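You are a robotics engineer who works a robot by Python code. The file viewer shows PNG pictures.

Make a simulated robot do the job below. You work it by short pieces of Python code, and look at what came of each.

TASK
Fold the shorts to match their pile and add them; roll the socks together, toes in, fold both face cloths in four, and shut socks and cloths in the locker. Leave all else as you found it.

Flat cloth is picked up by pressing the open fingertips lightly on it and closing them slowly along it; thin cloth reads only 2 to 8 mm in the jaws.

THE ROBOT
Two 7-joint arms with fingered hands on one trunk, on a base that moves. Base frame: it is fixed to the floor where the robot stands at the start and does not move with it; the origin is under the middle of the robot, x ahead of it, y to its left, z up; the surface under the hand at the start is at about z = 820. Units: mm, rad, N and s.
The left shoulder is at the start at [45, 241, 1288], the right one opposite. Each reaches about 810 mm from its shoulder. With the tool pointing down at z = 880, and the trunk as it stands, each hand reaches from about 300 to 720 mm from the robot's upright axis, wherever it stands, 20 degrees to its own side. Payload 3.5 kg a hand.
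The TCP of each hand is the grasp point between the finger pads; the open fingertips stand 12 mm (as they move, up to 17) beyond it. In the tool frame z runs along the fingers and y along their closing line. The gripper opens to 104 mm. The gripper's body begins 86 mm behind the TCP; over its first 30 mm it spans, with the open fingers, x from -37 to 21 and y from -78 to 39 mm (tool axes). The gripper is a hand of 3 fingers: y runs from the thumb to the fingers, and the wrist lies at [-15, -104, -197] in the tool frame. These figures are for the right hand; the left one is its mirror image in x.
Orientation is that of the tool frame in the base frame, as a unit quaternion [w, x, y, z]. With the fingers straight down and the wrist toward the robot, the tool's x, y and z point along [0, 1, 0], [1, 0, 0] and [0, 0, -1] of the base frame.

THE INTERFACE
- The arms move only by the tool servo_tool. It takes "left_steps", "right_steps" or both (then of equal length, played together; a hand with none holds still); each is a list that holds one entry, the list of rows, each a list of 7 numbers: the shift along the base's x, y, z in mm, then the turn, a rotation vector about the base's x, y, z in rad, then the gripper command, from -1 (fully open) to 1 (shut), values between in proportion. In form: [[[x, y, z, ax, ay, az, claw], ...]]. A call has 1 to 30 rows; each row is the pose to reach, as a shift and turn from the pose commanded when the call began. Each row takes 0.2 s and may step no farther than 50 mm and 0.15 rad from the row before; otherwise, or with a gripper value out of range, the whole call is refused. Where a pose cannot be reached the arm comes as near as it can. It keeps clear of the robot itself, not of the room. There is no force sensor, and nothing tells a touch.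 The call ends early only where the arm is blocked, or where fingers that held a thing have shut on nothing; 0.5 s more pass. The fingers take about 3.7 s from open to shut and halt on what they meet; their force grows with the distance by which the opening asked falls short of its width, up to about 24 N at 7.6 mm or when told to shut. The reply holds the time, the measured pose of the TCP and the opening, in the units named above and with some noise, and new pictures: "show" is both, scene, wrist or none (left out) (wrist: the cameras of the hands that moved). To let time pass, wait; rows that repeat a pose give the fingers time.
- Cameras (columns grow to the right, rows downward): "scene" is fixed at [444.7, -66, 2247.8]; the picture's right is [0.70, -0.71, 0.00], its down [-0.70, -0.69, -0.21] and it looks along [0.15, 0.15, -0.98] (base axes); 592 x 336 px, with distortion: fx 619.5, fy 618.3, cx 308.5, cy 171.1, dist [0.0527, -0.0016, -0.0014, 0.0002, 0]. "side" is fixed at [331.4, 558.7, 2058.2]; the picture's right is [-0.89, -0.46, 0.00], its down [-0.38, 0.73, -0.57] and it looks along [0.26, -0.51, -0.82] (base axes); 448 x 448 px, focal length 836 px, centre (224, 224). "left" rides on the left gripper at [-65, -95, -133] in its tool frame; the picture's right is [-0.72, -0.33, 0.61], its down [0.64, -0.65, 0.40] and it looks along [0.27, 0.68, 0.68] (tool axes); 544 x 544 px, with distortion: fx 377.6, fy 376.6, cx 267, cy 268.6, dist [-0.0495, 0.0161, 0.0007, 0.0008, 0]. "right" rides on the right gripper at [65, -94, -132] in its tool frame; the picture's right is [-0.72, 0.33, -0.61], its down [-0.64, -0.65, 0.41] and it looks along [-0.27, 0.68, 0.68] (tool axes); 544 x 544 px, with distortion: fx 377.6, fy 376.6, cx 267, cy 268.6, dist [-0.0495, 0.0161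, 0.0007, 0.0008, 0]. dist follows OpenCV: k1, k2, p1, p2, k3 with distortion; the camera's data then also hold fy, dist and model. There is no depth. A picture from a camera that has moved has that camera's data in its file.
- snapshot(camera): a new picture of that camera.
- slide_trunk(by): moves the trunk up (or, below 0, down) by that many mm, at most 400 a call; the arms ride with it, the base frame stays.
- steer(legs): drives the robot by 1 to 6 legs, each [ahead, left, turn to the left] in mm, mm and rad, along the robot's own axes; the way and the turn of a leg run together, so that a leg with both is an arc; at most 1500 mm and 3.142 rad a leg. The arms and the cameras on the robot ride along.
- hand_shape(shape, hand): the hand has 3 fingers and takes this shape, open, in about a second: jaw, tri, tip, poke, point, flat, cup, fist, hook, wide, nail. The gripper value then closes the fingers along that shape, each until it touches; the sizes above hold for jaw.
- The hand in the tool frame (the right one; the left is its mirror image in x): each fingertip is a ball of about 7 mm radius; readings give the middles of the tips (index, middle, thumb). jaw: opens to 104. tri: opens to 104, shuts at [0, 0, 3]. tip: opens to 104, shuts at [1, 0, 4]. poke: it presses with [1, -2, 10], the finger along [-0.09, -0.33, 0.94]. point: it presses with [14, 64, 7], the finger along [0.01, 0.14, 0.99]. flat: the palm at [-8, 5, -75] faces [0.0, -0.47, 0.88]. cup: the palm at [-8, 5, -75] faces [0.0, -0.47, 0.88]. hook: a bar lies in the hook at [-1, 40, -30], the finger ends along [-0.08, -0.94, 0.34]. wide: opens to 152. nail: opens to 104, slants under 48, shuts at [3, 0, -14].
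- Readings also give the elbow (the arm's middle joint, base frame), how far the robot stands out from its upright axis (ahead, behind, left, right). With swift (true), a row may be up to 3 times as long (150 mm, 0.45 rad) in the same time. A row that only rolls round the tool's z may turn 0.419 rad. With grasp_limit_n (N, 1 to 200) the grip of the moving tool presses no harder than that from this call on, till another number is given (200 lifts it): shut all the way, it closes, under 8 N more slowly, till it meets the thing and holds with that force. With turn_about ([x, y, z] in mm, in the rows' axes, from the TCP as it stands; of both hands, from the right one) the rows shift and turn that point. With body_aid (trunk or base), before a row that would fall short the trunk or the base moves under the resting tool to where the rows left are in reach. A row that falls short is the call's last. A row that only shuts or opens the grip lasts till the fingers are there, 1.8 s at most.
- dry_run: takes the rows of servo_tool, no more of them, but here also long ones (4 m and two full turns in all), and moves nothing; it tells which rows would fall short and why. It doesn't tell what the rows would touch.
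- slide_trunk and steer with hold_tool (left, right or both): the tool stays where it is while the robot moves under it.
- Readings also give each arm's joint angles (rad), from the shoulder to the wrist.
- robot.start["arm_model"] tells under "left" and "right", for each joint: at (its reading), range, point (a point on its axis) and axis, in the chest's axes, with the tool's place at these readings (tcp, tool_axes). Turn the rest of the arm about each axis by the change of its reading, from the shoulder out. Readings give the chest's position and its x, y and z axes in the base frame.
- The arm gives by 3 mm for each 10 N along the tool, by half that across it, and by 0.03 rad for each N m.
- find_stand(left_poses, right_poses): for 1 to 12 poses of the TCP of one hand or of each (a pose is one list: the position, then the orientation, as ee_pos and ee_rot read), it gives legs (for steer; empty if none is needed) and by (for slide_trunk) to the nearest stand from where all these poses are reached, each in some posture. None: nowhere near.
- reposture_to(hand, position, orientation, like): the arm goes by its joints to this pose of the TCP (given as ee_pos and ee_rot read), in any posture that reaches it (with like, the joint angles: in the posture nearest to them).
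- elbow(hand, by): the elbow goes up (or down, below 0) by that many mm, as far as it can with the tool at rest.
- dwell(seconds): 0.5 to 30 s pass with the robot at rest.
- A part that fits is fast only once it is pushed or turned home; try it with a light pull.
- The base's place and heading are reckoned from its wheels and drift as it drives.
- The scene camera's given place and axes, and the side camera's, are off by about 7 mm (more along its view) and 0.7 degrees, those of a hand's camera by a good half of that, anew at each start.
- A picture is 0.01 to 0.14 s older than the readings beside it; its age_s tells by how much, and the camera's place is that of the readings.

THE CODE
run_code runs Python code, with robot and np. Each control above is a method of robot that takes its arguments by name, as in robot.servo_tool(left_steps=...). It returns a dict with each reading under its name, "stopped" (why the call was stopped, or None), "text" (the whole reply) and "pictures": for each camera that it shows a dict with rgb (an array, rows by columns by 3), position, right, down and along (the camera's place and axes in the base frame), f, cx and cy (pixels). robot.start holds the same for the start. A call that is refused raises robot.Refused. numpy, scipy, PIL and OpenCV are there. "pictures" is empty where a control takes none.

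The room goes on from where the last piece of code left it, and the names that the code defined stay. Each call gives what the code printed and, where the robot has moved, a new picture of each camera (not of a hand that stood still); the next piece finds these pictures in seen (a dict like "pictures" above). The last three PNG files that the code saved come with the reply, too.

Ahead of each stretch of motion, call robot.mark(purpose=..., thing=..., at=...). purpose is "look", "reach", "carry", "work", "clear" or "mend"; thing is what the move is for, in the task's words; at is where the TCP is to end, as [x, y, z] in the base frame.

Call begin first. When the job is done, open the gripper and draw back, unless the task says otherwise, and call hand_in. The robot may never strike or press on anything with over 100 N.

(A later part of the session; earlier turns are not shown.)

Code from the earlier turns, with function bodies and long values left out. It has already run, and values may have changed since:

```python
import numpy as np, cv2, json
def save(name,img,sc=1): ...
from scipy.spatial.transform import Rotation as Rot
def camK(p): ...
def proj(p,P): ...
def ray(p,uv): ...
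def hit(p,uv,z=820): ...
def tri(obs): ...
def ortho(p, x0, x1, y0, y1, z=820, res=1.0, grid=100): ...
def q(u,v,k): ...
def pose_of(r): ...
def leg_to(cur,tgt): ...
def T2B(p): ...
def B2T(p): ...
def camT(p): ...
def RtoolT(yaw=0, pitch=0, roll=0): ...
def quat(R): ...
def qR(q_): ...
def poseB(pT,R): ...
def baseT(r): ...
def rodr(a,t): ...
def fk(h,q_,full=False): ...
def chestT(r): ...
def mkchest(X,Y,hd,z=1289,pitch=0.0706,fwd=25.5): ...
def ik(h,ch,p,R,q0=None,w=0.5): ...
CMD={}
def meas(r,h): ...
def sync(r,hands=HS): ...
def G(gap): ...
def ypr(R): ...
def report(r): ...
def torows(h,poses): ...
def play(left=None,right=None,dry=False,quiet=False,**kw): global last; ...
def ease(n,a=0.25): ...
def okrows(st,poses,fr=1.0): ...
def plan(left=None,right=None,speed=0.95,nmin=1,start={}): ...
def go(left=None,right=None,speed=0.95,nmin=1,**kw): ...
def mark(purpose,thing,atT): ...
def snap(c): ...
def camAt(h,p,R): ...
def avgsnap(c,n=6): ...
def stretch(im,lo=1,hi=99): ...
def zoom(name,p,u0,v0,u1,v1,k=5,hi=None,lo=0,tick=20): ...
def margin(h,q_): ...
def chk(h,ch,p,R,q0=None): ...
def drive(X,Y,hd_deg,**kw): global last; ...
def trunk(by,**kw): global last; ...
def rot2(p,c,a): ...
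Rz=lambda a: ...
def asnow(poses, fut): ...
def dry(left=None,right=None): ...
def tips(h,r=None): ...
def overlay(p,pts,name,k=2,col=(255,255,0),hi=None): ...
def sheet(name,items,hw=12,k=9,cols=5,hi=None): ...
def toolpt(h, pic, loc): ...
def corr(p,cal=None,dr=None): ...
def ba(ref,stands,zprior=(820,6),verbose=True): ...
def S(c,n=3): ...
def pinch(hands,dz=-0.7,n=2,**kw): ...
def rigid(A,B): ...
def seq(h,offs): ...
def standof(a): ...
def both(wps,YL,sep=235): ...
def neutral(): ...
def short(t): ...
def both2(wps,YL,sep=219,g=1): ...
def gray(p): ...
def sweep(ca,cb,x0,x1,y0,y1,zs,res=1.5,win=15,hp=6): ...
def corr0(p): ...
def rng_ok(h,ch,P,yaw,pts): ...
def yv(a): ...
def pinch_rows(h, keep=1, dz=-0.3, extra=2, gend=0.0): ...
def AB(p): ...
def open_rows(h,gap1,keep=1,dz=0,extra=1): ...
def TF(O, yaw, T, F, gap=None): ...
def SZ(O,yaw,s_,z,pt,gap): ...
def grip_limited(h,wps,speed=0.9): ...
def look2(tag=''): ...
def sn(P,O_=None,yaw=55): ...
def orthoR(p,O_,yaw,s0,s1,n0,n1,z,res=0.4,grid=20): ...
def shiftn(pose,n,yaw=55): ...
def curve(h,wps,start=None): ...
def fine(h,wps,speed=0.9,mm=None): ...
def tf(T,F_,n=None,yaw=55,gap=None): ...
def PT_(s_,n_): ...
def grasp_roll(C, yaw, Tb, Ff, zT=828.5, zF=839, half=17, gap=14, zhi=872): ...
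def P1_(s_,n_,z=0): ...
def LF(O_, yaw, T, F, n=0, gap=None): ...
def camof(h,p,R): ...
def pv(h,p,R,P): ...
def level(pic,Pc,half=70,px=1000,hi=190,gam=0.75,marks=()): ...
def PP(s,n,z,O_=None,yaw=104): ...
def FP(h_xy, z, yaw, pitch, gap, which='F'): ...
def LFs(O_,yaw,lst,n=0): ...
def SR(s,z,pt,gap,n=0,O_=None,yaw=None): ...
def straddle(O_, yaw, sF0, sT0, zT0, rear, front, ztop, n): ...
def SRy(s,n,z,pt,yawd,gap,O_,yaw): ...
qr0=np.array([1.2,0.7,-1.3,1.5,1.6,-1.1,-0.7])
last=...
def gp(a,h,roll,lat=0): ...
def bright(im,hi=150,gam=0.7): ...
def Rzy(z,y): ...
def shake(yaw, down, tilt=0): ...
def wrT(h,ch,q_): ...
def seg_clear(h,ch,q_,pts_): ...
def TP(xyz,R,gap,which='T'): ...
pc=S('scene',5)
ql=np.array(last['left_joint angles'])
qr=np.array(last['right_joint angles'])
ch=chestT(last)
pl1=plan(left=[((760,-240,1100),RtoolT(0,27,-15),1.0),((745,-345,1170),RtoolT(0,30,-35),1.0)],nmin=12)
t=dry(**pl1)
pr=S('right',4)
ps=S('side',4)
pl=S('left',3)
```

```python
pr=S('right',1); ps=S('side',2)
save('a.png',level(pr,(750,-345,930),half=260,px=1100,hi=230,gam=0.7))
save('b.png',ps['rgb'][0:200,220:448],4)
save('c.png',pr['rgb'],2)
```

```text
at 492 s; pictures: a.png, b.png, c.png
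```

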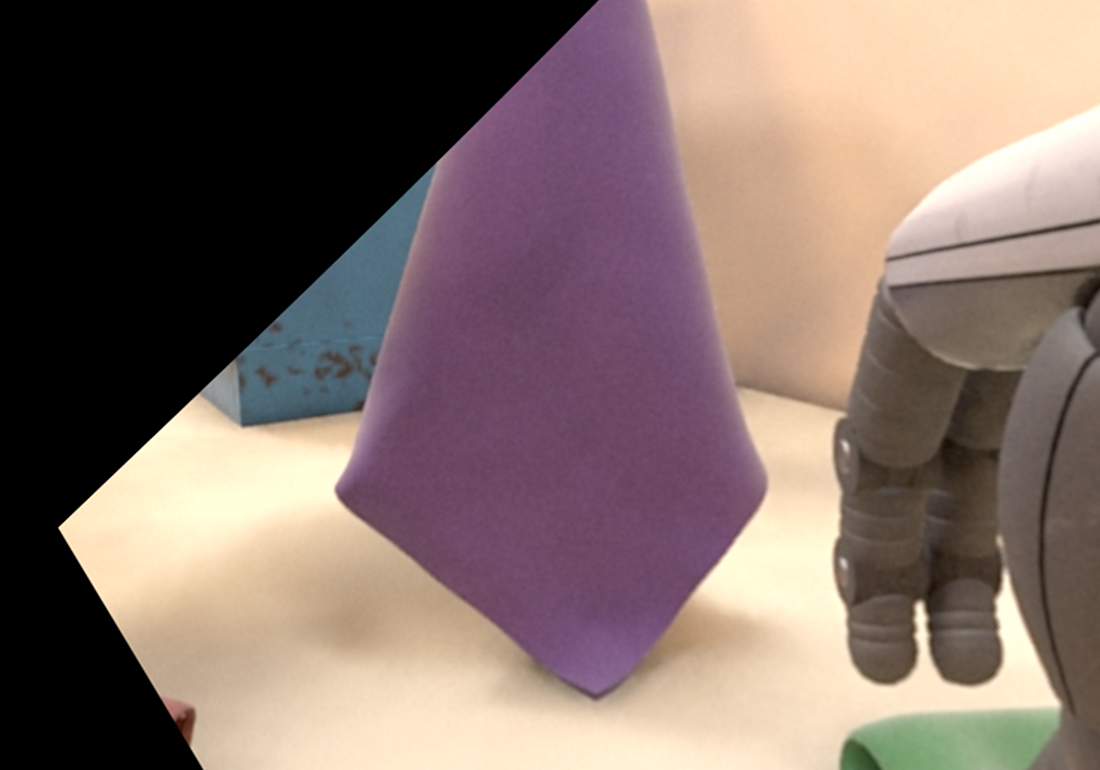

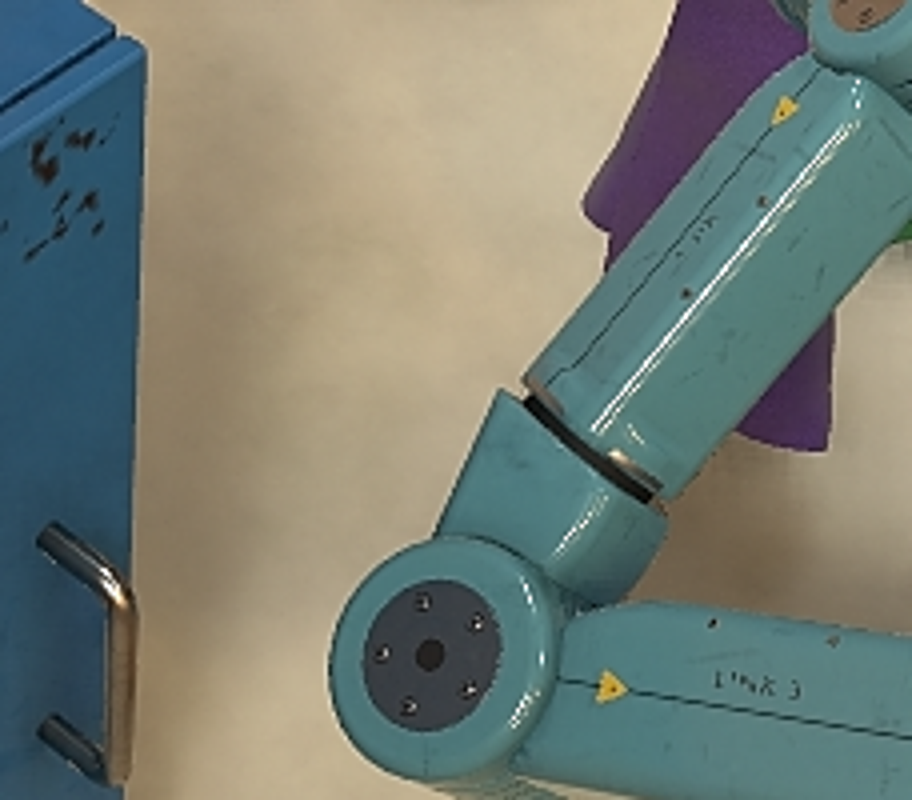

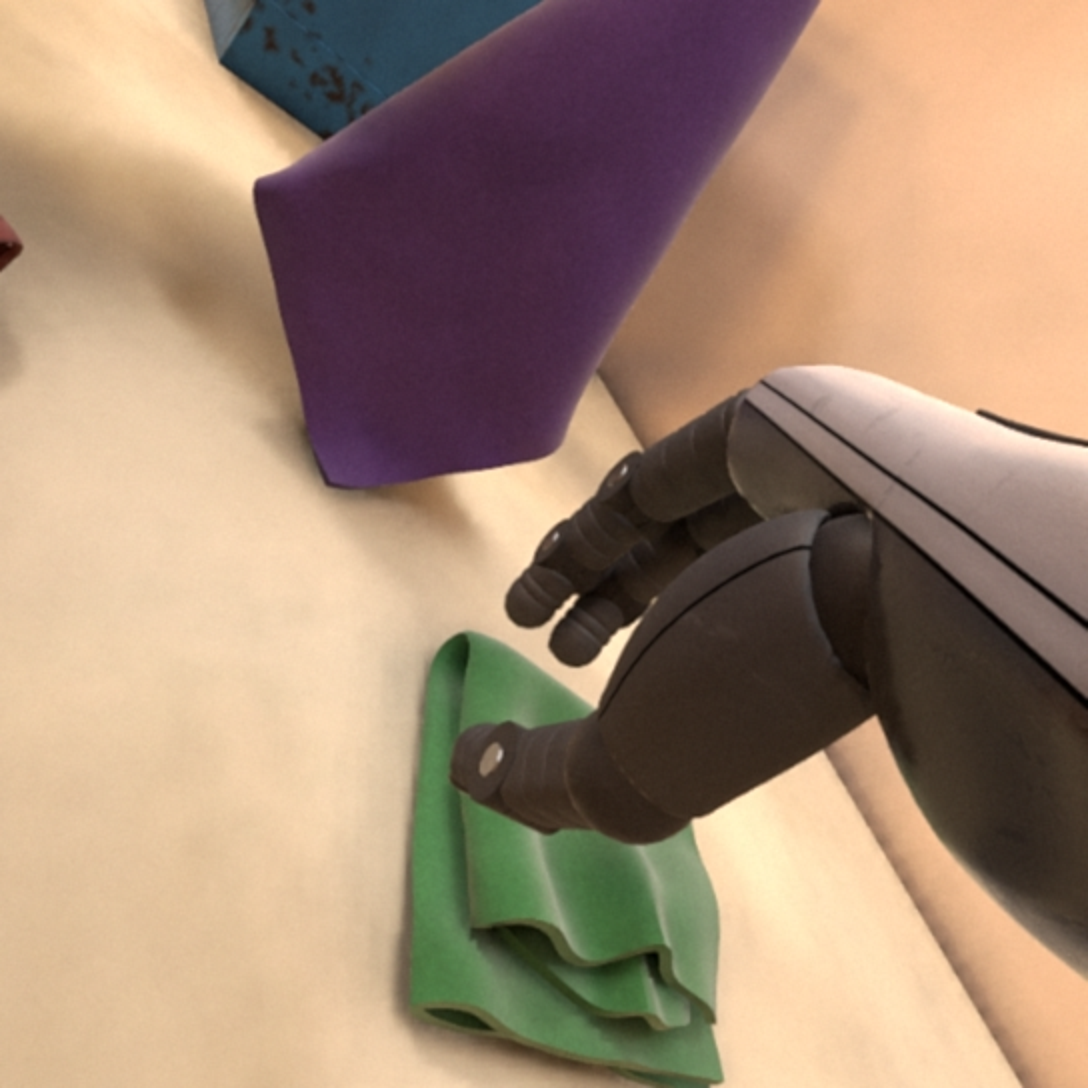

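```python
ql=np.array(last['left_joint angles']); qr=np.array(last['right_joint angles']); ch=chestT(last)
print('C3',hit(pr,(166,244),823).round(0))
def outside(R,a=0):
    d0=-R[:,0]*np.cos(np.radians(a))+R[:,2]*np.sin(np.radians(a)); n0=-R[:,1]; dn=np.array([0,0,-1.])
    v=np.cross(d0,dn); Q=Rot.from_rotvec(v/np.linalg.norm(v)*np.arccos(d0@dn)).as_matrix(); n=Q@n0
    return round(np.degrees(np.arctan2(n[1],n[0]))), round(np.degrees(np.arccos(d0@dn)))
print(outside(CMD['left'][1]))
res=[]
for yaw in (-50,-70,-90,-110):
  for pit in (0,20,40,60):
    for rol in (-55,-35,-10,15):
        R=RtoolT(yaw,pit,rol); q_,e=ik('left',ch,(730,-345,1180),R,ql)
        if e<1: res.append((outside(R),yaw,pit,rol,round(margin('left',q_),2),q_.round(2).tolist(),wrT('left',ch,q_)))
for r_ in res: print(r_)
```

```text
C3 [ 717. -434.  823.]
(126, 120)
((130, 145), -50, 0, -55, 0.39, [1.37, 0.17, -0.48, 1.27, 1.66, -1.61, 0.43], (array([ 596.,  -57., 1108.]), array([ 793., -156., 1281.])))
((130, 125), -50, 0, -35, 0.33, [1.47, 0.17, -0.56, 1.37, 1.49, -1.68, 0.39], (array([ 603.,  -59., 1138.]), array([ 759., -184., 1333.])))
((130, 100), -50, 0, -10, 0.22, [1.56, 0.12, -0.64, 1.53, 1.22, -1.79, 0.34], (array([ 607.,  -74., 1161.]), array([ 701., -233., 1372.])))
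((130, 75), -50, 0, 15, 0.22, [1.71, 0.16, -0.91, 1.7, 1.07, -1.78, 0.35], (array([ 607.,  -70., 1202.]), array([ 635., -288., 1374.])))
((72, 140), -50, 20, -55, 0.52, [1.17, 0.13, -0.3, 1.44, 1.63, -1.49, 0.21], (array([ 577.,  -63., 1055.]), array([ 775., -134., 1239.])))
((93, 123), -50, 20, -35, 0.5, [1.23, 0.18, -0.37, 1.63, 1.4, -1.51, 0.26], (array([ 583.,  -51., 1071.]), array([ 730., -149., 1288.])))
((106, 99), -50, 20, -10, 0.55, [1.39, 0.31, -0.63, 1.85, 1.18, -1.46, 0.38], (array([ 590.,  -19., 1113.]), array([ 662., -188., 1324.])))
((115, 76), -50, 20, 15, 0.47, [1.57, 0.33, -0.9, 2.03, 0.89, -1.54, 0.51], (array([ 597.,  -17., 1162.]), array([ 596., -242., 1327.])))
((32, 129), -50, 40, -55, 0.39, [1.01, -0.01, -0.09, 1.5, 1.6, -1.47, -0.1], (array([ 553., -100., 1011.]), array([ 767., -125., 1190.])))
((60, 116), -50, 40, -35, 0.58, [1.01, 0.18, -0.28, 1.78, 1.44, -1.26, 0.02], (array([ 552.,  -48., 1015.]), array([ 712., -128., 1230.])))
((83, 98), -50, 40, -10, 0.44, [1.22, 0.51, -0.68, 2.07, 1.08, -0.99, 0.4], (array([ 556.,   36., 1075.]), array([ 637., -158., 1260.])))
((99, 79), -50, 40, 15, 0.25, [1.43, 0.51, -0.97, 2.26, 0.56, -1.23, 0.72], (array([ 574.,   32., 1124.]), array([ 570., -211., 1262.])))
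((7, 114), -50, 60, -55, 0.43, [0.92, 0.03, -0.15, 1.47, 1.89, -1.29, -0.51], (array([537., -89., 991.]), array([ 771., -129., 1140.])))
((34, 107), -50, 60, -35, 0.7, [0.93, 0.4, -0.48, 1.81, 1.86, -0.75, -0.44], (array([ 523.,   11., 1003.]), array([ 707., -123., 1166.])))
((61, 95), -50, 60, -10, 0.36, [1.28, 0.77, -1.06, 2.15, 0.47, -0.32, 0.98], (array([ 523.,   99., 1101.]), array([ 627., -146., 1185.])))
((82, 83), -50, 60, 15, 0.16, [1.19, 0.59, -1.02, 2.36, 0.01, -0.96, 0.97], (array([ 542.,   53., 1066.]), array([ 560., -199., 1187.])))
((110, 145), -70, 0, -55, 0.1, [1.58, -0.04, -0.42, 0.69, 1.67, -1.91, -0.0], (array([ 607., -116., 1171.]), array([ 854., -189., 1281.])))
((110, 125), -70, 0, -35, 0.27, [1.65, 0.11, -0.73, 0.98, 1.77, -1.74, -0.04], (array([ 608.,  -81., 1186.]), array([ 812., -204., 1333.])))
((110, 100), -70, 0, -10, 0.27, [1.63, 0.13, -0.7, 1.33, 1.46, -1.74, -0.03], (array([ 608.,  -73., 1182.]), array([ 740., -230., 1372.])))
((110, 75), -70, 0, 15, 0.29, [1.63, 0.17, -0.79, 1.66, 1.2, -1.72, -0.02], (array([ 607.,  -64., 1182.]), array([ 660., -259., 1374.])))
((52, 140), -70, 20, -55, 0.24, [1.4, 0.01, -0.33, 0.91, 1.8, -1.77, -0.14], (array([ 601.,  -99., 1117.]), array([ 845., -162., 1239.])))
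((73, 123), -70, 20, -35, 0.43, [1.41, 0.17, -0.53, 1.24, 1.77, -1.57, -0.13], (array([ 599.,  -56., 1120.]), array([ 797., -161., 1288.])))
((86, 99), -70, 20, -10, 0.57, [1.43, 0.29, -0.62, 1.6, 1.51, -1.44, -0.06], (array([ 594.,  -25., 1124.]), array([ 720., -174., 1324.])))
((95, 76), -70, 20, 15, 0.59, [1.45, 0.35, -0.73, 1.93, 1.15, -1.4, 0.06], (array([ 591.,   -9., 1131.]), array([ 639., -203., 1327.])))
((12, 129), -70, 40, -55, 0.32, [1.26, -0.01, -0.21, 0.99, 1.89, -1.69, -0.37], (array([ 588., -104., 1078.]), array([ 840., -151., 1190.])))
((40, 116), -70, 40, -35, 0.5, [1.17, 0.1, -0.27, 1.37, 1.73, -1.5, -0.32], (array([ 578.,  -72., 1055.]), array([ 787., -135., 1230.])))
((63, 98), -70, 40, -10, 0.7, [1.14, 0.3, -0.43, 1.78, 1.5, -1.22, -0.2], (array([ 565.,  -17., 1050.]), array([ 707., -137., 1260.])))
((79, 79), -70, 40, 15, 0.4, [1.3, 0.57, -0.8, 2.11, 1.05, -0.91, 0.18], (array([ 557.,   52., 1099.]), array([ 626., -165., 1262.])))
((-13, 114), -70, 60, -55, 0.45, [1.21, 0.06, -0.39, 0.95, 2.28, -1.56, -0.74], (array([ 582.,  -87., 1063.]), array([ 842., -156., 1140.])))
((14, 107), -70, 60, -35, 0.52, [1.03, 0.12, -0.27, 1.4, 1.98, -1.32, -0.64], (array([ 556.,  -67., 1017.]), array([ 785., -129., 1166.])))
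((41, 95), -70, 60, -10, 0.67, [1.01, 0.47, -0.57, 1.84, 1.85, -0.72, -0.55], (array([ 531.,   30., 1025.]), array([ 702., -123., 1185.])))
((62, 83), -70, 60, 15, 0.33, [1.32, 0.78, -1.11, 2.18, 0.34, -0.34, 0.9], (array([ 524.,  101., 1108.]), array([ 620., -150., 1187.])))
((90, 100), -90, 0, -10, 0.24, [1.74, 0.09, -0.82, 1.06, 1.71, -1.76, -0.44], (array([ 607.,  -88., 1212.]), array([ 779., -241., 1372.])))
((90, 75), -90, 0, 15, 0.39, [1.66, 0.22, -0.82, 1.54, 1.46, -1.62, -0.39], (array([ 605.,  -50., 1190.]), array([ 694., -241., 1374.])))
((53, 123), -90, 20, -35, 0.09, [1.62, -0.05, -0.45, 0.64, 1.76, -1.91, -0.55], (array([ 607., -121., 1182.]), array([ 856., -195., 1288.])))
((66, 99), -90, 20, -10, 0.46, [1.54, 0.23, -0.71, 1.27, 1.83, -1.54, -0.49], (array([ 603.,  -44., 1156.]), array([ 779., -181., 1324.])))
((75, 76), -90, 20, 15, 0.62, [1.43, 0.32, -0.65, 1.72, 1.47, -1.39, -0.4], (array([ 592.,  -16., 1125.]), array([ 694., -180., 1327.])))
((20, 116), -90, 40, -35, 0.18, [1.42, -0.03, -0.29, 0.8, 1.88, -1.82, -0.65], (array([ 602., -110., 1126.]), array([ 856., -167., 1230.])))
((43, 98), -90, 40, -10, 0.64, [1.31, 0.27, -0.55, 1.39, 1.93, -1.36, -0.62], (array([ 586.,  -28., 1092.]), array([ 779., -142., 1260.])))
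((59, 79), -90, 40, 15, 0.68, [1.26, 0.49, -0.67, 1.84, 1.64, -0.97, -0.49], (array([ 562.,   32., 1085.]), array([ 694., -140., 1262.])))
((-6, 107), -90, 60, -35, 0.32, [1.31, 0.03, -0.39, 0.82, 2.22, -1.69, -0.87], (array([ 593.,  -96., 1092.]), array([ 856., -160., 1166.])))
((21, 95), -90, 60, -10, 0.54, [1.06, 0.14, -0.28, 1.44, 1.95, -1.33, -0.79], (array([ 560.,  -60., 1025.]), array([ 779., -127., 1185.])))
((42, 83), -90, 60, 15, 0.64, [1.65, 0.81, -1.49, 1.88, 0.27, 0.31, 1.17], (array([ 534.,  105., 1174.]), array([ 694., -124., 1187.])))
((70, 100), -110, 0, -10, 0.03, [1.81, -0.09, -0.75, 0.68, 1.68, -1.98, -0.88], (array([ 600., -140., 1237.]), array([ 812., -264., 1372.])))
((70, 75), -110, 0, 15, 0.41, [1.73, 0.23, -0.91, 1.36, 1.74, -1.59, -0.8], (array([ 604.,  -49., 1208.]), array([ 731., -234., 1374.])))
((46, 99), -110, 20, -10, 0.11, [1.64, -0.01, -0.54, 0.8, 1.78, -1.9, -0.87], (array([ 608., -112., 1187.]), array([ 832., -208., 1324.])))
((55, 76), -110, 20, 15, 0.61, [1.56, 0.33, -0.8, 1.43, 1.89, -1.4, -0.86], (array([ 597.,  -15., 1160.]), array([ 752., -178., 1327.])))
((23, 98), -110, 40, -10, 0.22, [1.48, 0.04, -0.46, 0.86, 1.98, -1.78, -0.93], (array([ 605.,  -93., 1140.]), array([ 846., -171., 1260.])))
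((39, 79), -110, 40, 15, 0.71, [1.31, 0.32, -0.59, 1.47, 1.97, -1.3, -0.93], (array([ 582.,  -13., 1093.]), array([ 766., -140., 1262.])))
((1, 95), -110, 60, -10, 0.37, [1.35, 0.1, -0.53, 0.88, 2.32, -1.64, -1.08], (array([ 596.,  -78., 1101.]), array([ 851., -157., 1185.])))
((22, 83), -110, 60, 15, 1.03, [1.56, 0.63, -1.33, 1.48, -0.08, 0.87, 1.51], (array([ 564.,   60., 1152.]), array([ 771., -125., 1187.])))
at 492 s; pictures: none, as the robot has not moved
```

```python
for p,R in [((735,-530,945),RtoolT(10,0,70)),((730,-430,935),RtoolT(10,0,70)),((730,-430,935),RtoolT(30,0,70)),((730,-430,935),RtoolT(30,15,80))]:
    q_,s=chk('right',ch,p,R,qr); print(p,s[:72],wrT('right',ch,q_))
pl1=plan(left=[((738,-335,1200),RtoolT(-45,28,-10),1.0),((735,-330,1200),RtoolT(-92,25,10),1.0)],right=[((700,-590,945),RtoolT(40,12,35),G(45)),((735,-545,950),RtoolT(20,5,70),G(60))],nmin=20)
t=dry(**pl1); print(len(pl1['left']),t)
```

```text
(735, -530, 945) r e=0 m=0.03 q=[ 1.01  1.15 -1.27  1.65  2.83 -0.54 -0.39] elb=[ 150. -5 (array([ 424., -839., 1096.]), array([ 665., -736.,  998.]))
(730, -430, 935) r e=0 m=0.03 q=[ 1.12  0.99 -1.46  1.78  2.83 -0.23 -0.38] elb=[ 192. -4 (array([ 464., -812., 1083.]), array([ 660., -636.,  988.]))
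(730, -430, 935) r e=0 m=0.04 q=[ 1.26  0.83 -1.53  1.42  2.82 -0.75 -0.42] elb=[ 235. -4 (array([ 508., -778., 1088.]), array([ 735., -647.,  988.]))
(730, -430, 935) r e=0 m=0.03 q=[ 0.92  0.69 -1.11  1.21  2.83 -1.01 -0.66] elb=[ 226. -4 (array([ 490., -747., 1018.]), array([ 737., -653.,  927.]))
20 every row is in reach
at 492 s; pictures: scene, side
```

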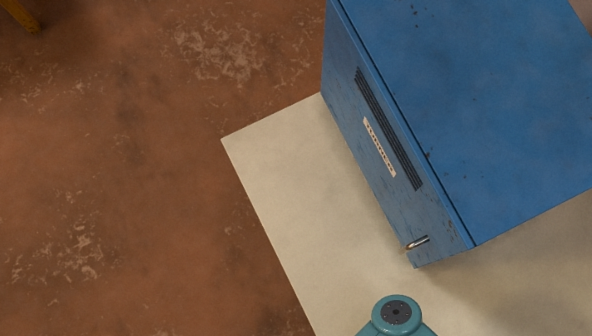

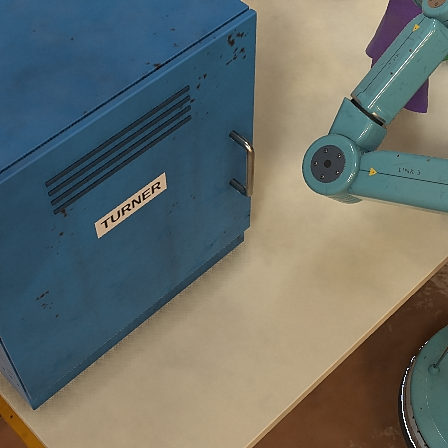

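```python
for yw,pt,rl in [(10,0,70),(25,5,70),(25,10,85),(35,10,70),(20,5,55)]:
    seq=[((700,-590,945),RtoolT(40,12,35),G(45)),((735,-545,950),RtoolT(20,5,70),G(60)),((730,-430,945),RtoolT(yw,pt,rl),G(60)),((740,-490,1050),RtoolT(20,20,50),1.0),((755,-480,1160),RtoolT(20,30,30),1.0),((720,-480,990),RtoolT(15,10,20),1.0),((860,-480,845),RtoolT(15,-35,10),1.0)]
    seq=[(np.array(a,float),b,c) for a,b,c in seq]
    print((yw,pt,rl),dry(right=seq))
for q3 in (-0.6,-1.0,-1.4,-1.8):
    q_,s=chk('right',ch,(730,-430,945),RtoolT(25,5,70),np.array([0.8,0.6,q3,1.6,2.5,-0.6,-0.4])); print(s[:72],wrT('right',ch,q_))
```

```text
(10, 0, 70) right hand would fall short: row 7 (row 7: the arm is stretched; short by 16.0 mm and 0.07 rad; the last pose is in reach with the trunk moved by -150.0 mm; with body_aid the robot looks for a place from which 
(25, 5, 70) right hand would fall short: row 7 (row 7: the arm is stretched; short by 16.0 mm and 0.07 rad; the last pose is in reach with the trunk moved by -150.0 mm; with body_aid the robot looks for a place from which 
(25, 10, 85) right hand would fall short: row 7 (row 7: the arm is stretched; short by 16.0 mm and 0.07 rad; the last pose is in reach with the trunk moved by -150.0 mm; with body_aid the robot looks for a place from which 
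(35, 10, 70) right hand would fall short: row 7 (row 7: the arm is stretched; short by 16.0 mm and 0.07 rad; the last pose is in reach with the trunk moved by -150.0 mm; with body_aid the robot looks for a place from which 
(20, 5, 55) right hand would fall short: row 7 (row 7: the arm is stretched; short by 16.0 mm and 0.07 rad; the last pose is in reach with the trunk moved by -150.0 mm; with body_aid the robot looks for a place from which 
r e=0 m=0.55 q=[ 0.83  0.79 -0.91  1.53  2.31 -0.77 -0.14] elb=[ 200. -4 (array([ 464., -774., 1021.]), array([ 712., -649.,  989.]))
r e=0 m=0.41 q=[ 0.92  0.83 -1.05  1.53  2.45 -0.71 -0.23] elb=[ 205. -4 (array([ 471., -782., 1038.]), array([ 712., -649.,  989.]))
r e=0 m=0.27 q=[ 1.01  0.86 -1.2   1.53  2.59 -0.67 -0.32] elb=[ 209. -4 (array([ 478., -787., 1054.]), array([ 712., -649.,  989.]))
r e=0 m=0.13 q=[ 1.1   0.88 -1.33  1.53  2.73 -0.64 -0.41] elb=[ 214. -4 (array([ 484., -790., 1069.]), array([ 712., -649.,  989.]))
at 492 s; pictures: scene, side
```

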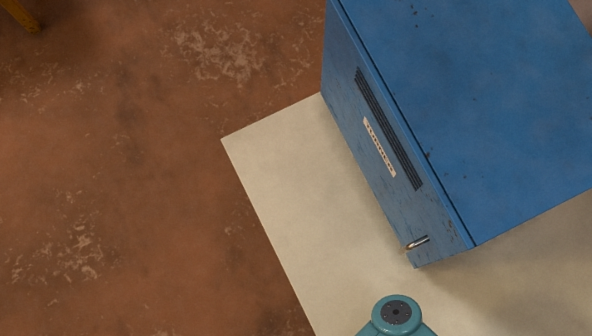

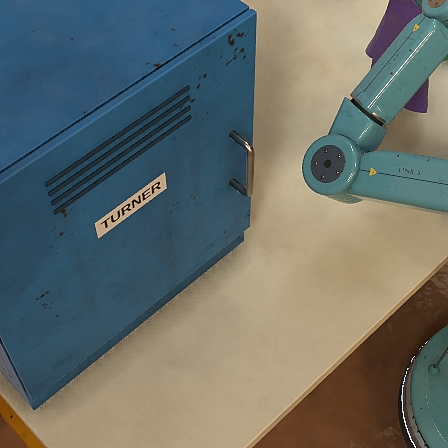

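```python
mark('reach','purple face cloth',(735,-545,950))
play(**pl1)
import time
time.sleep(2)
pr=S('right',1); ps=S('side',1)
save('a.png',level(pr,(735,-370,950),half=200,px=1100,hi=230,gam=0.7))
save('b.png',ps['rgb'][0:200,220:448],4)
save('c.png',pr['rgb'],2)
```

```text
L [ 734.6 -330.8 1200.3] ypr [-92.1  25.   10.1] err [-0.4 -0.8  0.3] gap 0.0 q [ 1.48  0.39 -0.68  1.6   1.7  -1.33 -0.5 ] elb [ 589.    3. 1143.]
R [ 734.5 -545.6  949.6] ypr [20.3  5.  69.9] err [-0.5 -0.6 -0.4] gap 58.9 q [ 0.91  1.04 -1.04  1.43  2.7  -0.88 -0.42] elb [ 435. -822. 1070.]
t 496.7 base [ 231.798 -334.362   -0.002] chest [ 285.4 -334.4 1188.6]
at 497 s; pictures: scene, right, left, side, a.png, b.png, c.png
```

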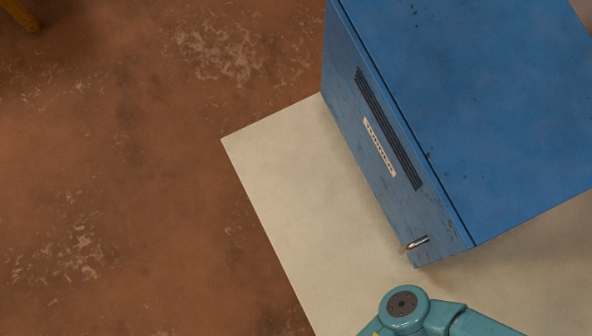

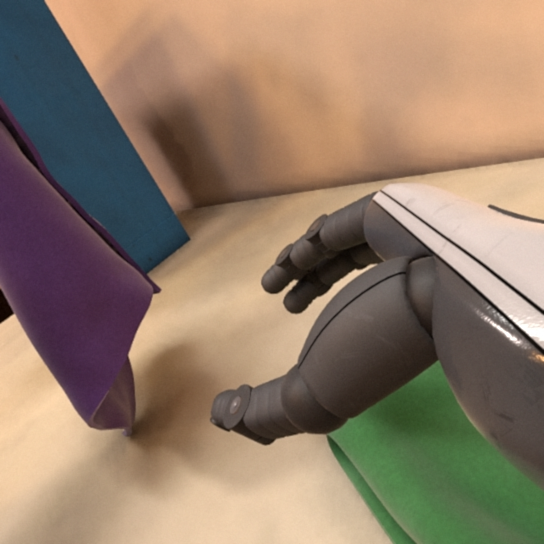

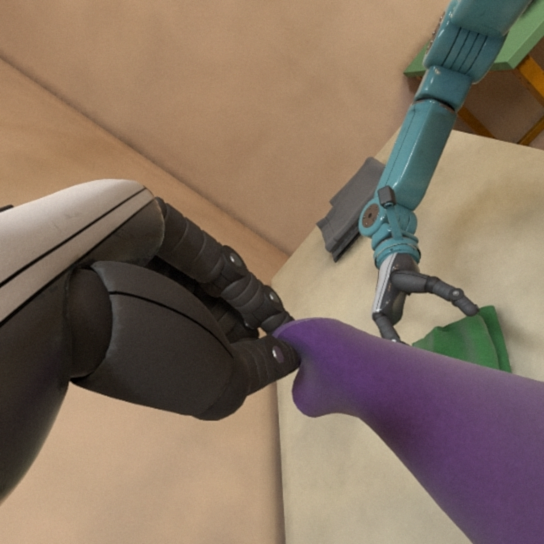

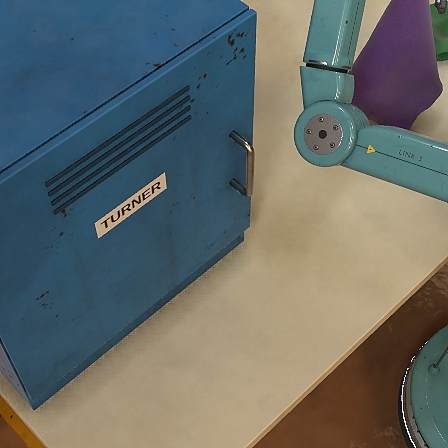

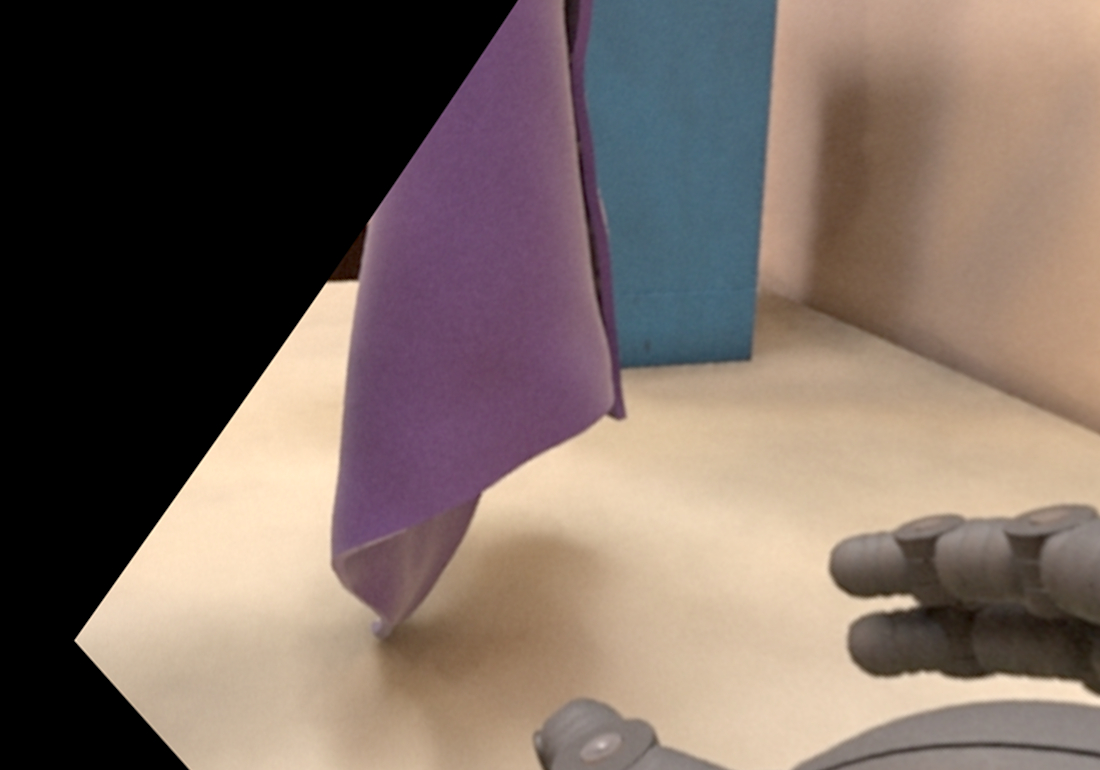

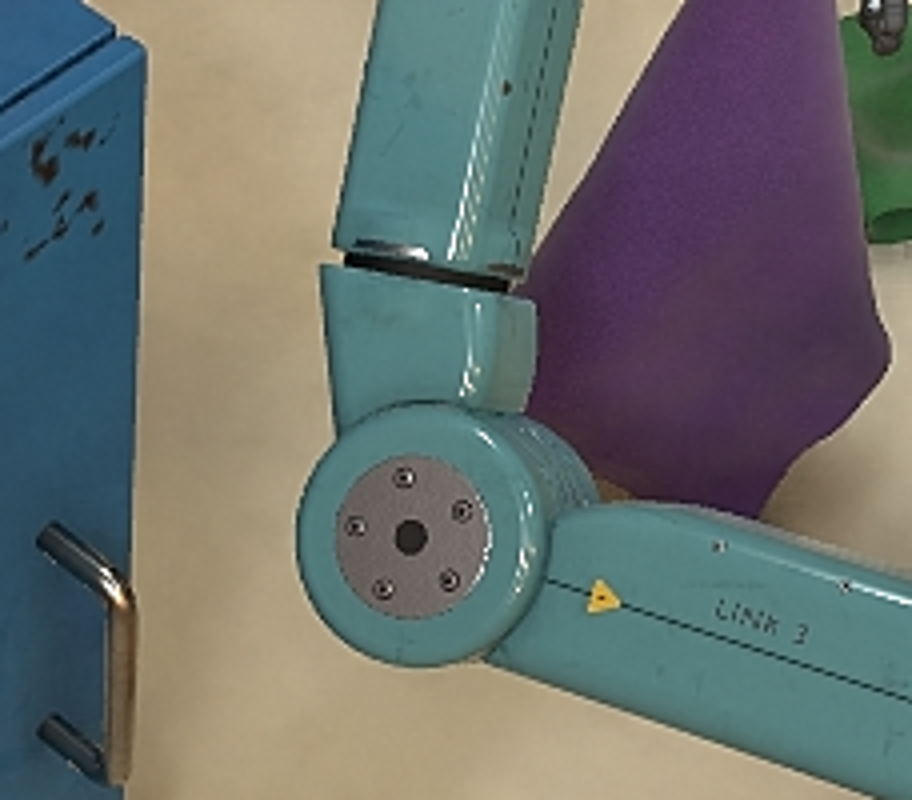

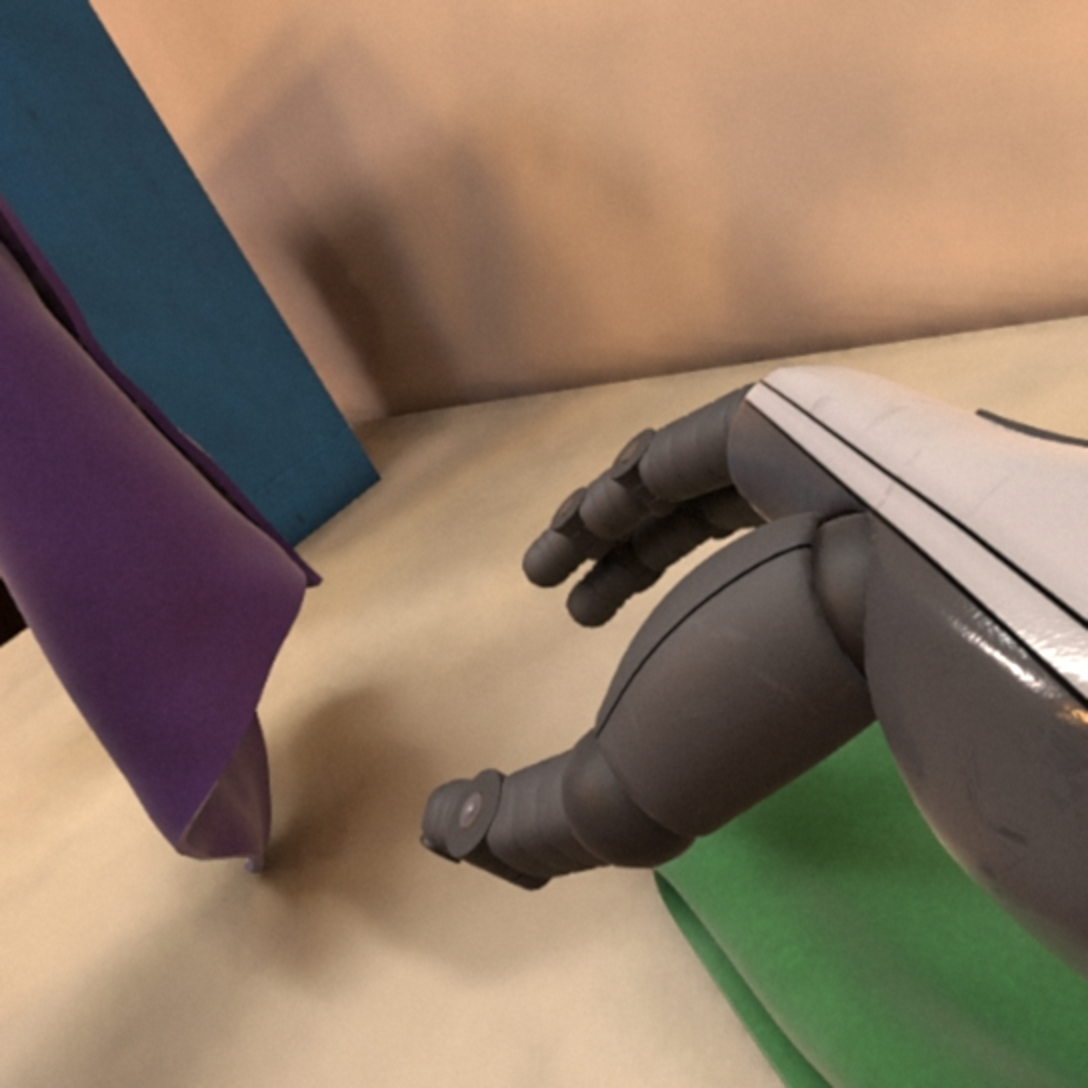

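```python
pr1=S('right',3)
c=corr(pr1); C=np.array(c['position']); print(C.round(0))
C1=np.array(B2T(last['left_ee_pos']))+[0,0,-3]
for nm,uv in (('C4',(152.5,293)),('C2',(160.5,291)),('C3',(126,437)),('bend',(89,426)),('cross',(128,355))):
    print(nm)
    for z in ((960,950,940,930,920,910,900) if nm in('C4','C2','cross') else (823,830,840,860,880,890)):
        P=hit(pr1,uv,z); print('  ',P.round(0),round(np.linalg.norm(P-C1)))
save('a.png',level(pr1,hit(pr1,(152,293),930),half=45,px=900,hi=200,gam=0.7))
```

```text
[ 667. -682. 1051.]
C4
   [ 739. -433.  960.] 258
   [ 747. -405.  950.] 259
   [ 754. -377.  940.] 262
   [ 762. -349.  930.] 269
   [ 770. -321.  920.] 280
   [ 777. -293.  910.] 293
   [ 785. -265.  900.] 308
C2
   [ 742. -440.  960.] 261
   [ 750. -413.  950.] 261
   [ 758. -386.  940.] 264
   [ 766. -359.  930.] 271
   [ 774. -332.  920.] 280
   [ 782. -304.  910.] 292
   [ 790. -277.  900.] 307
C3
   [ 665. -320.  823.] 381
   [ 665. -331.  830.] 374
   [ 665. -347.  840.] 364
   [ 666. -379.  860.] 348
   [ 667. -411.  880.] 334
   [ 667. -427.  890.] 329
bend
   [ 645. -250.  823.] 393
   [ 646. -264.  830.] 384
   [ 647. -283.  840.] 371
   [ 650. -321.  860.] 348
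   [ 652. -359.  880.] 329
   [ 653. -378.  890.] 321
cross
   [ 696. -483.  960.] 284
   [ 699. -461.  950.] 282
   [ 701. -438.  940.] 281
   [ 704. -416.  930.] 282
   [ 706. -394.  920.] 286
   [ 709. -372.  910.] 291
   [ 712. -349.  900.] 299
at 497 s; pictures: a.png
```

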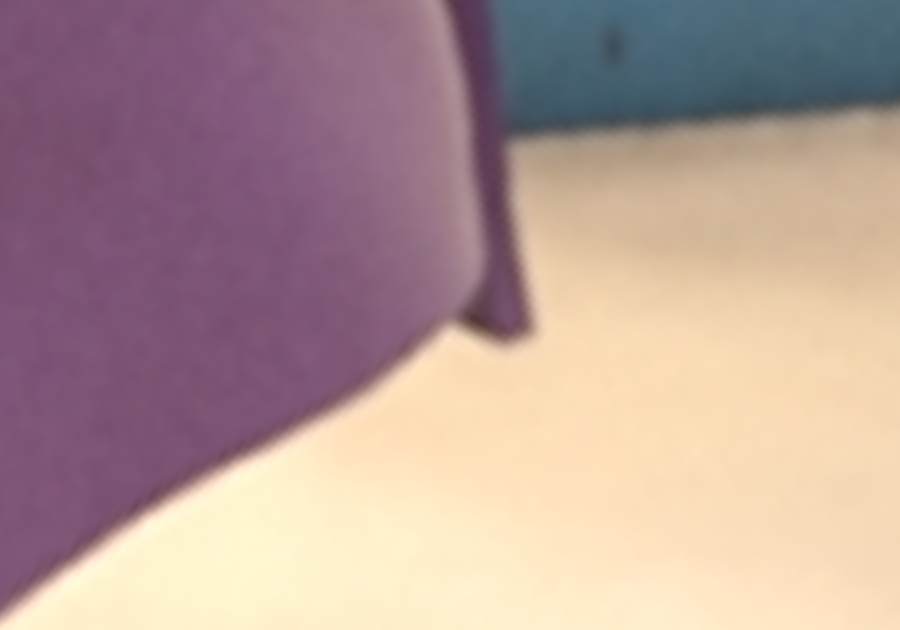

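```python
ql=np.array(last['left_joint angles']); ch=chestT(last)
for yaw in (-70,-90,-110):
  for pit in (0,25):
    q_=ql
    for rol in (30,50,70,90):
        R=RtoolT(yaw,pit,rol); q_,e=ik('left',ch,(760,-330,1205),R,q_)
        print(yaw,pit,rol,round(e),round(margin('left',q_),2),q_.round(2).tolist(),wrT('left',ch,q_))
```

```text
-70 0 30 0 0.43 [1.78, 0.27, -0.97, 1.7, 1.16, -1.57, -0.08] (array([ 600.,  -36., 1223.]), array([ 644., -261., 1383.]))
-70 0 50 0 0.45 [1.79, 0.3, -1.1, 1.94, 0.87, -1.56, -0.04] (array([ 599.,  -29., 1221.]), array([ 591., -280., 1343.]))
-70 0 70 0 0.4 [1.79, 0.32, -1.28, 2.12, 0.52, -1.58, -0.02] (array([ 599.,  -26., 1217.]), array([ 555., -294., 1287.]))
-70 0 90 0 0.31 [1.79, 0.32, -1.51, 2.21, 0.11, -1.6, -0.03] (array([ 600.,  -26., 1209.]), array([ 539., -299., 1220.]))
-70 25 30 0 0.5 [1.44, 0.38, -0.74, 2.01, 0.91, -1.34, 0.03] (array([ 588.,   -1., 1129.]), array([ 621., -200., 1323.]))
-70 25 50 0 0.33 [1.43, 0.36, -0.89, 2.18, 0.49, -1.42, 0.09] (array([ 589.,   -9., 1122.]), array([ 575., -234., 1286.]))
-70 25 70 0 0.26 [1.41, 0.32, -1.11, 2.25, 0.03, -1.49, 0.09] (array([ 590.,  -23., 1112.]), array([ 547., -270., 1235.]))
-70 25 90 0 0.31 [1.41, 0.28, -1.35, 2.2, -0.42, -1.54, 0.07] (array([ 591.,  -37., 1102.]), array([ 540., -303., 1175.]))
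-90 0 30 0 0.54 [1.73, 0.32, -0.9, 1.64, 1.38, -1.47, -0.48] (array([ 598.,  -21., 1209.]), array([ 674., -226., 1383.]))
-90 0 50 0 0.57 [1.65, 0.41, -0.94, 1.95, 1.08, -1.35, -0.44] (array([ 592.,    4., 1186.]), array([ 619., -226., 1343.]))
-90 0 70 0 0.34 [1.55, 0.47, -1.01, 2.18, 0.68, -1.25, -0.43] (array([ 584.,   21., 1154.]), array([ 580., -226., 1287.]))
-90 0 90 0 0.22 [1.39, 0.51, -1.1, 2.3, 0.19, -1.11, -0.46] (array([ 570.,   31., 1109.]), array([ 563., -226., 1220.]))
-90 25 30 0 0.68 [1.43, 0.45, -0.7, 1.83, 1.37, -1.16, -0.43] (array([ 581.,   20., 1130.]), array([ 674., -160., 1323.]))
-90 25 50 0 0.41 [1.32, 0.47, -0.72, 2.1, 0.92, -1.09, -0.32] (array([ 570.,   25., 1098.]), array([ 619., -177., 1286.]))
-90 25 70 0 0.25 [1.16, 0.42, -0.77, 2.27, 0.39, -1.06, -0.3] (array([ 557.,   11., 1054.]), array([ 580., -201., 1235.]))
-90 25 90 0 0.22 [0.96, 0.35, -0.86, 2.3, -0.16, -0.94, -0.34] (array([ 531.,  -12., 1001.]), array([ 563., -229., 1175.]))
-110 0 30 0 0.5 [1.69, 0.3, -0.82, 1.48, 1.6, -1.51, -0.92] (array([ 600.,  -26., 1199.]), array([ 715., -203., 1383.]))
-110 0 50 0 0.69 [1.54, 0.42, -0.78, 1.82, 1.39, -1.29, -0.94] (array([ 588.,   11., 1156.]), array([ 663., -184., 1343.]))
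-110 0 70 0 0.44 [1.34, 0.51, -0.75, 2.07, 1.12, -1.05, -1.0] (array([ 567.,   36., 1107.]), array([ 626., -170., 1287.]))
-110 0 90 0 0.31 [1.11, 0.55, -0.73, 2.2, 0.82, -0.75, -1.14] (array([ 538.,   46., 1051.]), array([ 610., -164., 1220.]))
-110 25 30 0 0.7 [1.44, 0.36, -0.62, 1.54, 1.74, -1.3, -0.93] (array([ 589.,   -3., 1130.]), array([ 738., -141., 1323.]))
-110 25 50 0 0.64 [1.26, 0.44, -0.57, 1.88, 1.46, -1.06, -0.9] (array([ 567.,   20., 1085.]), array([ 679., -138., 1286.]))
-110 25 70 0 0.41 [1.04, 0.44, -0.54, 2.11, 1.08, -0.85, -0.91] (array([ 540.,   20., 1031.]), array([ 635., -147., 1235.]))
-110 25 90 0 0.3 [0.8, 0.34, -0.52, 2.21, 0.71, -0.63, -1.04] (array([502.,  -7., 972.]), array([ 609., -168., 1175.]))
at 497 s; pictures: none, as the robot has not moved
```

```python
pl1=plan(left=[((742,-332,1222),RtoolT(-95,14,50),1.0),((750,-330,1225),RtoolT(-98,5,90),1.0)],nmin=14)
t=dry(**pl1); print(t); assert 'short' not in t
mark('work','purple face cloth',(750,-330,1225))
play(**pl1)
time.sleep(2.5)
pr=S('right',1); ps=S('side',1); pl=S('left',1)
save('a.png',level(pr,(745,-370,970),half=200,px=1100,hi=230,gam=0.7))
save('b.png',ps['rgb'][0:200,220:448],4)
save('c.png',pl['rgb'],2)
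```

```text
every row is in reach
L [ 750.  -329.9 1225.1] ypr [-98.2   5.2  90.1] err [-0.   0.1  0.1] gap 0.0 q [ 1.3   0.56 -0.95  2.31  0.34 -0.93 -0.54] elb [ 558.   46. 1093.]
R [ 734.5 -545.6  949.7] ypr [20.2  5.  69.9] err [-0.5 -0.6 -0.3] gap 58.9 q [ 0.91  1.04 -1.05  1.43  2.7  -0.88 -0.42] elb [ 436. -823. 1070.]
t 500.9 base [ 231.798 -334.362   -0.002] chest [ 285.5 -334.4 1188.2]
at 504 s; pictures: scene, left, side, a.png, b.png, c.png
```

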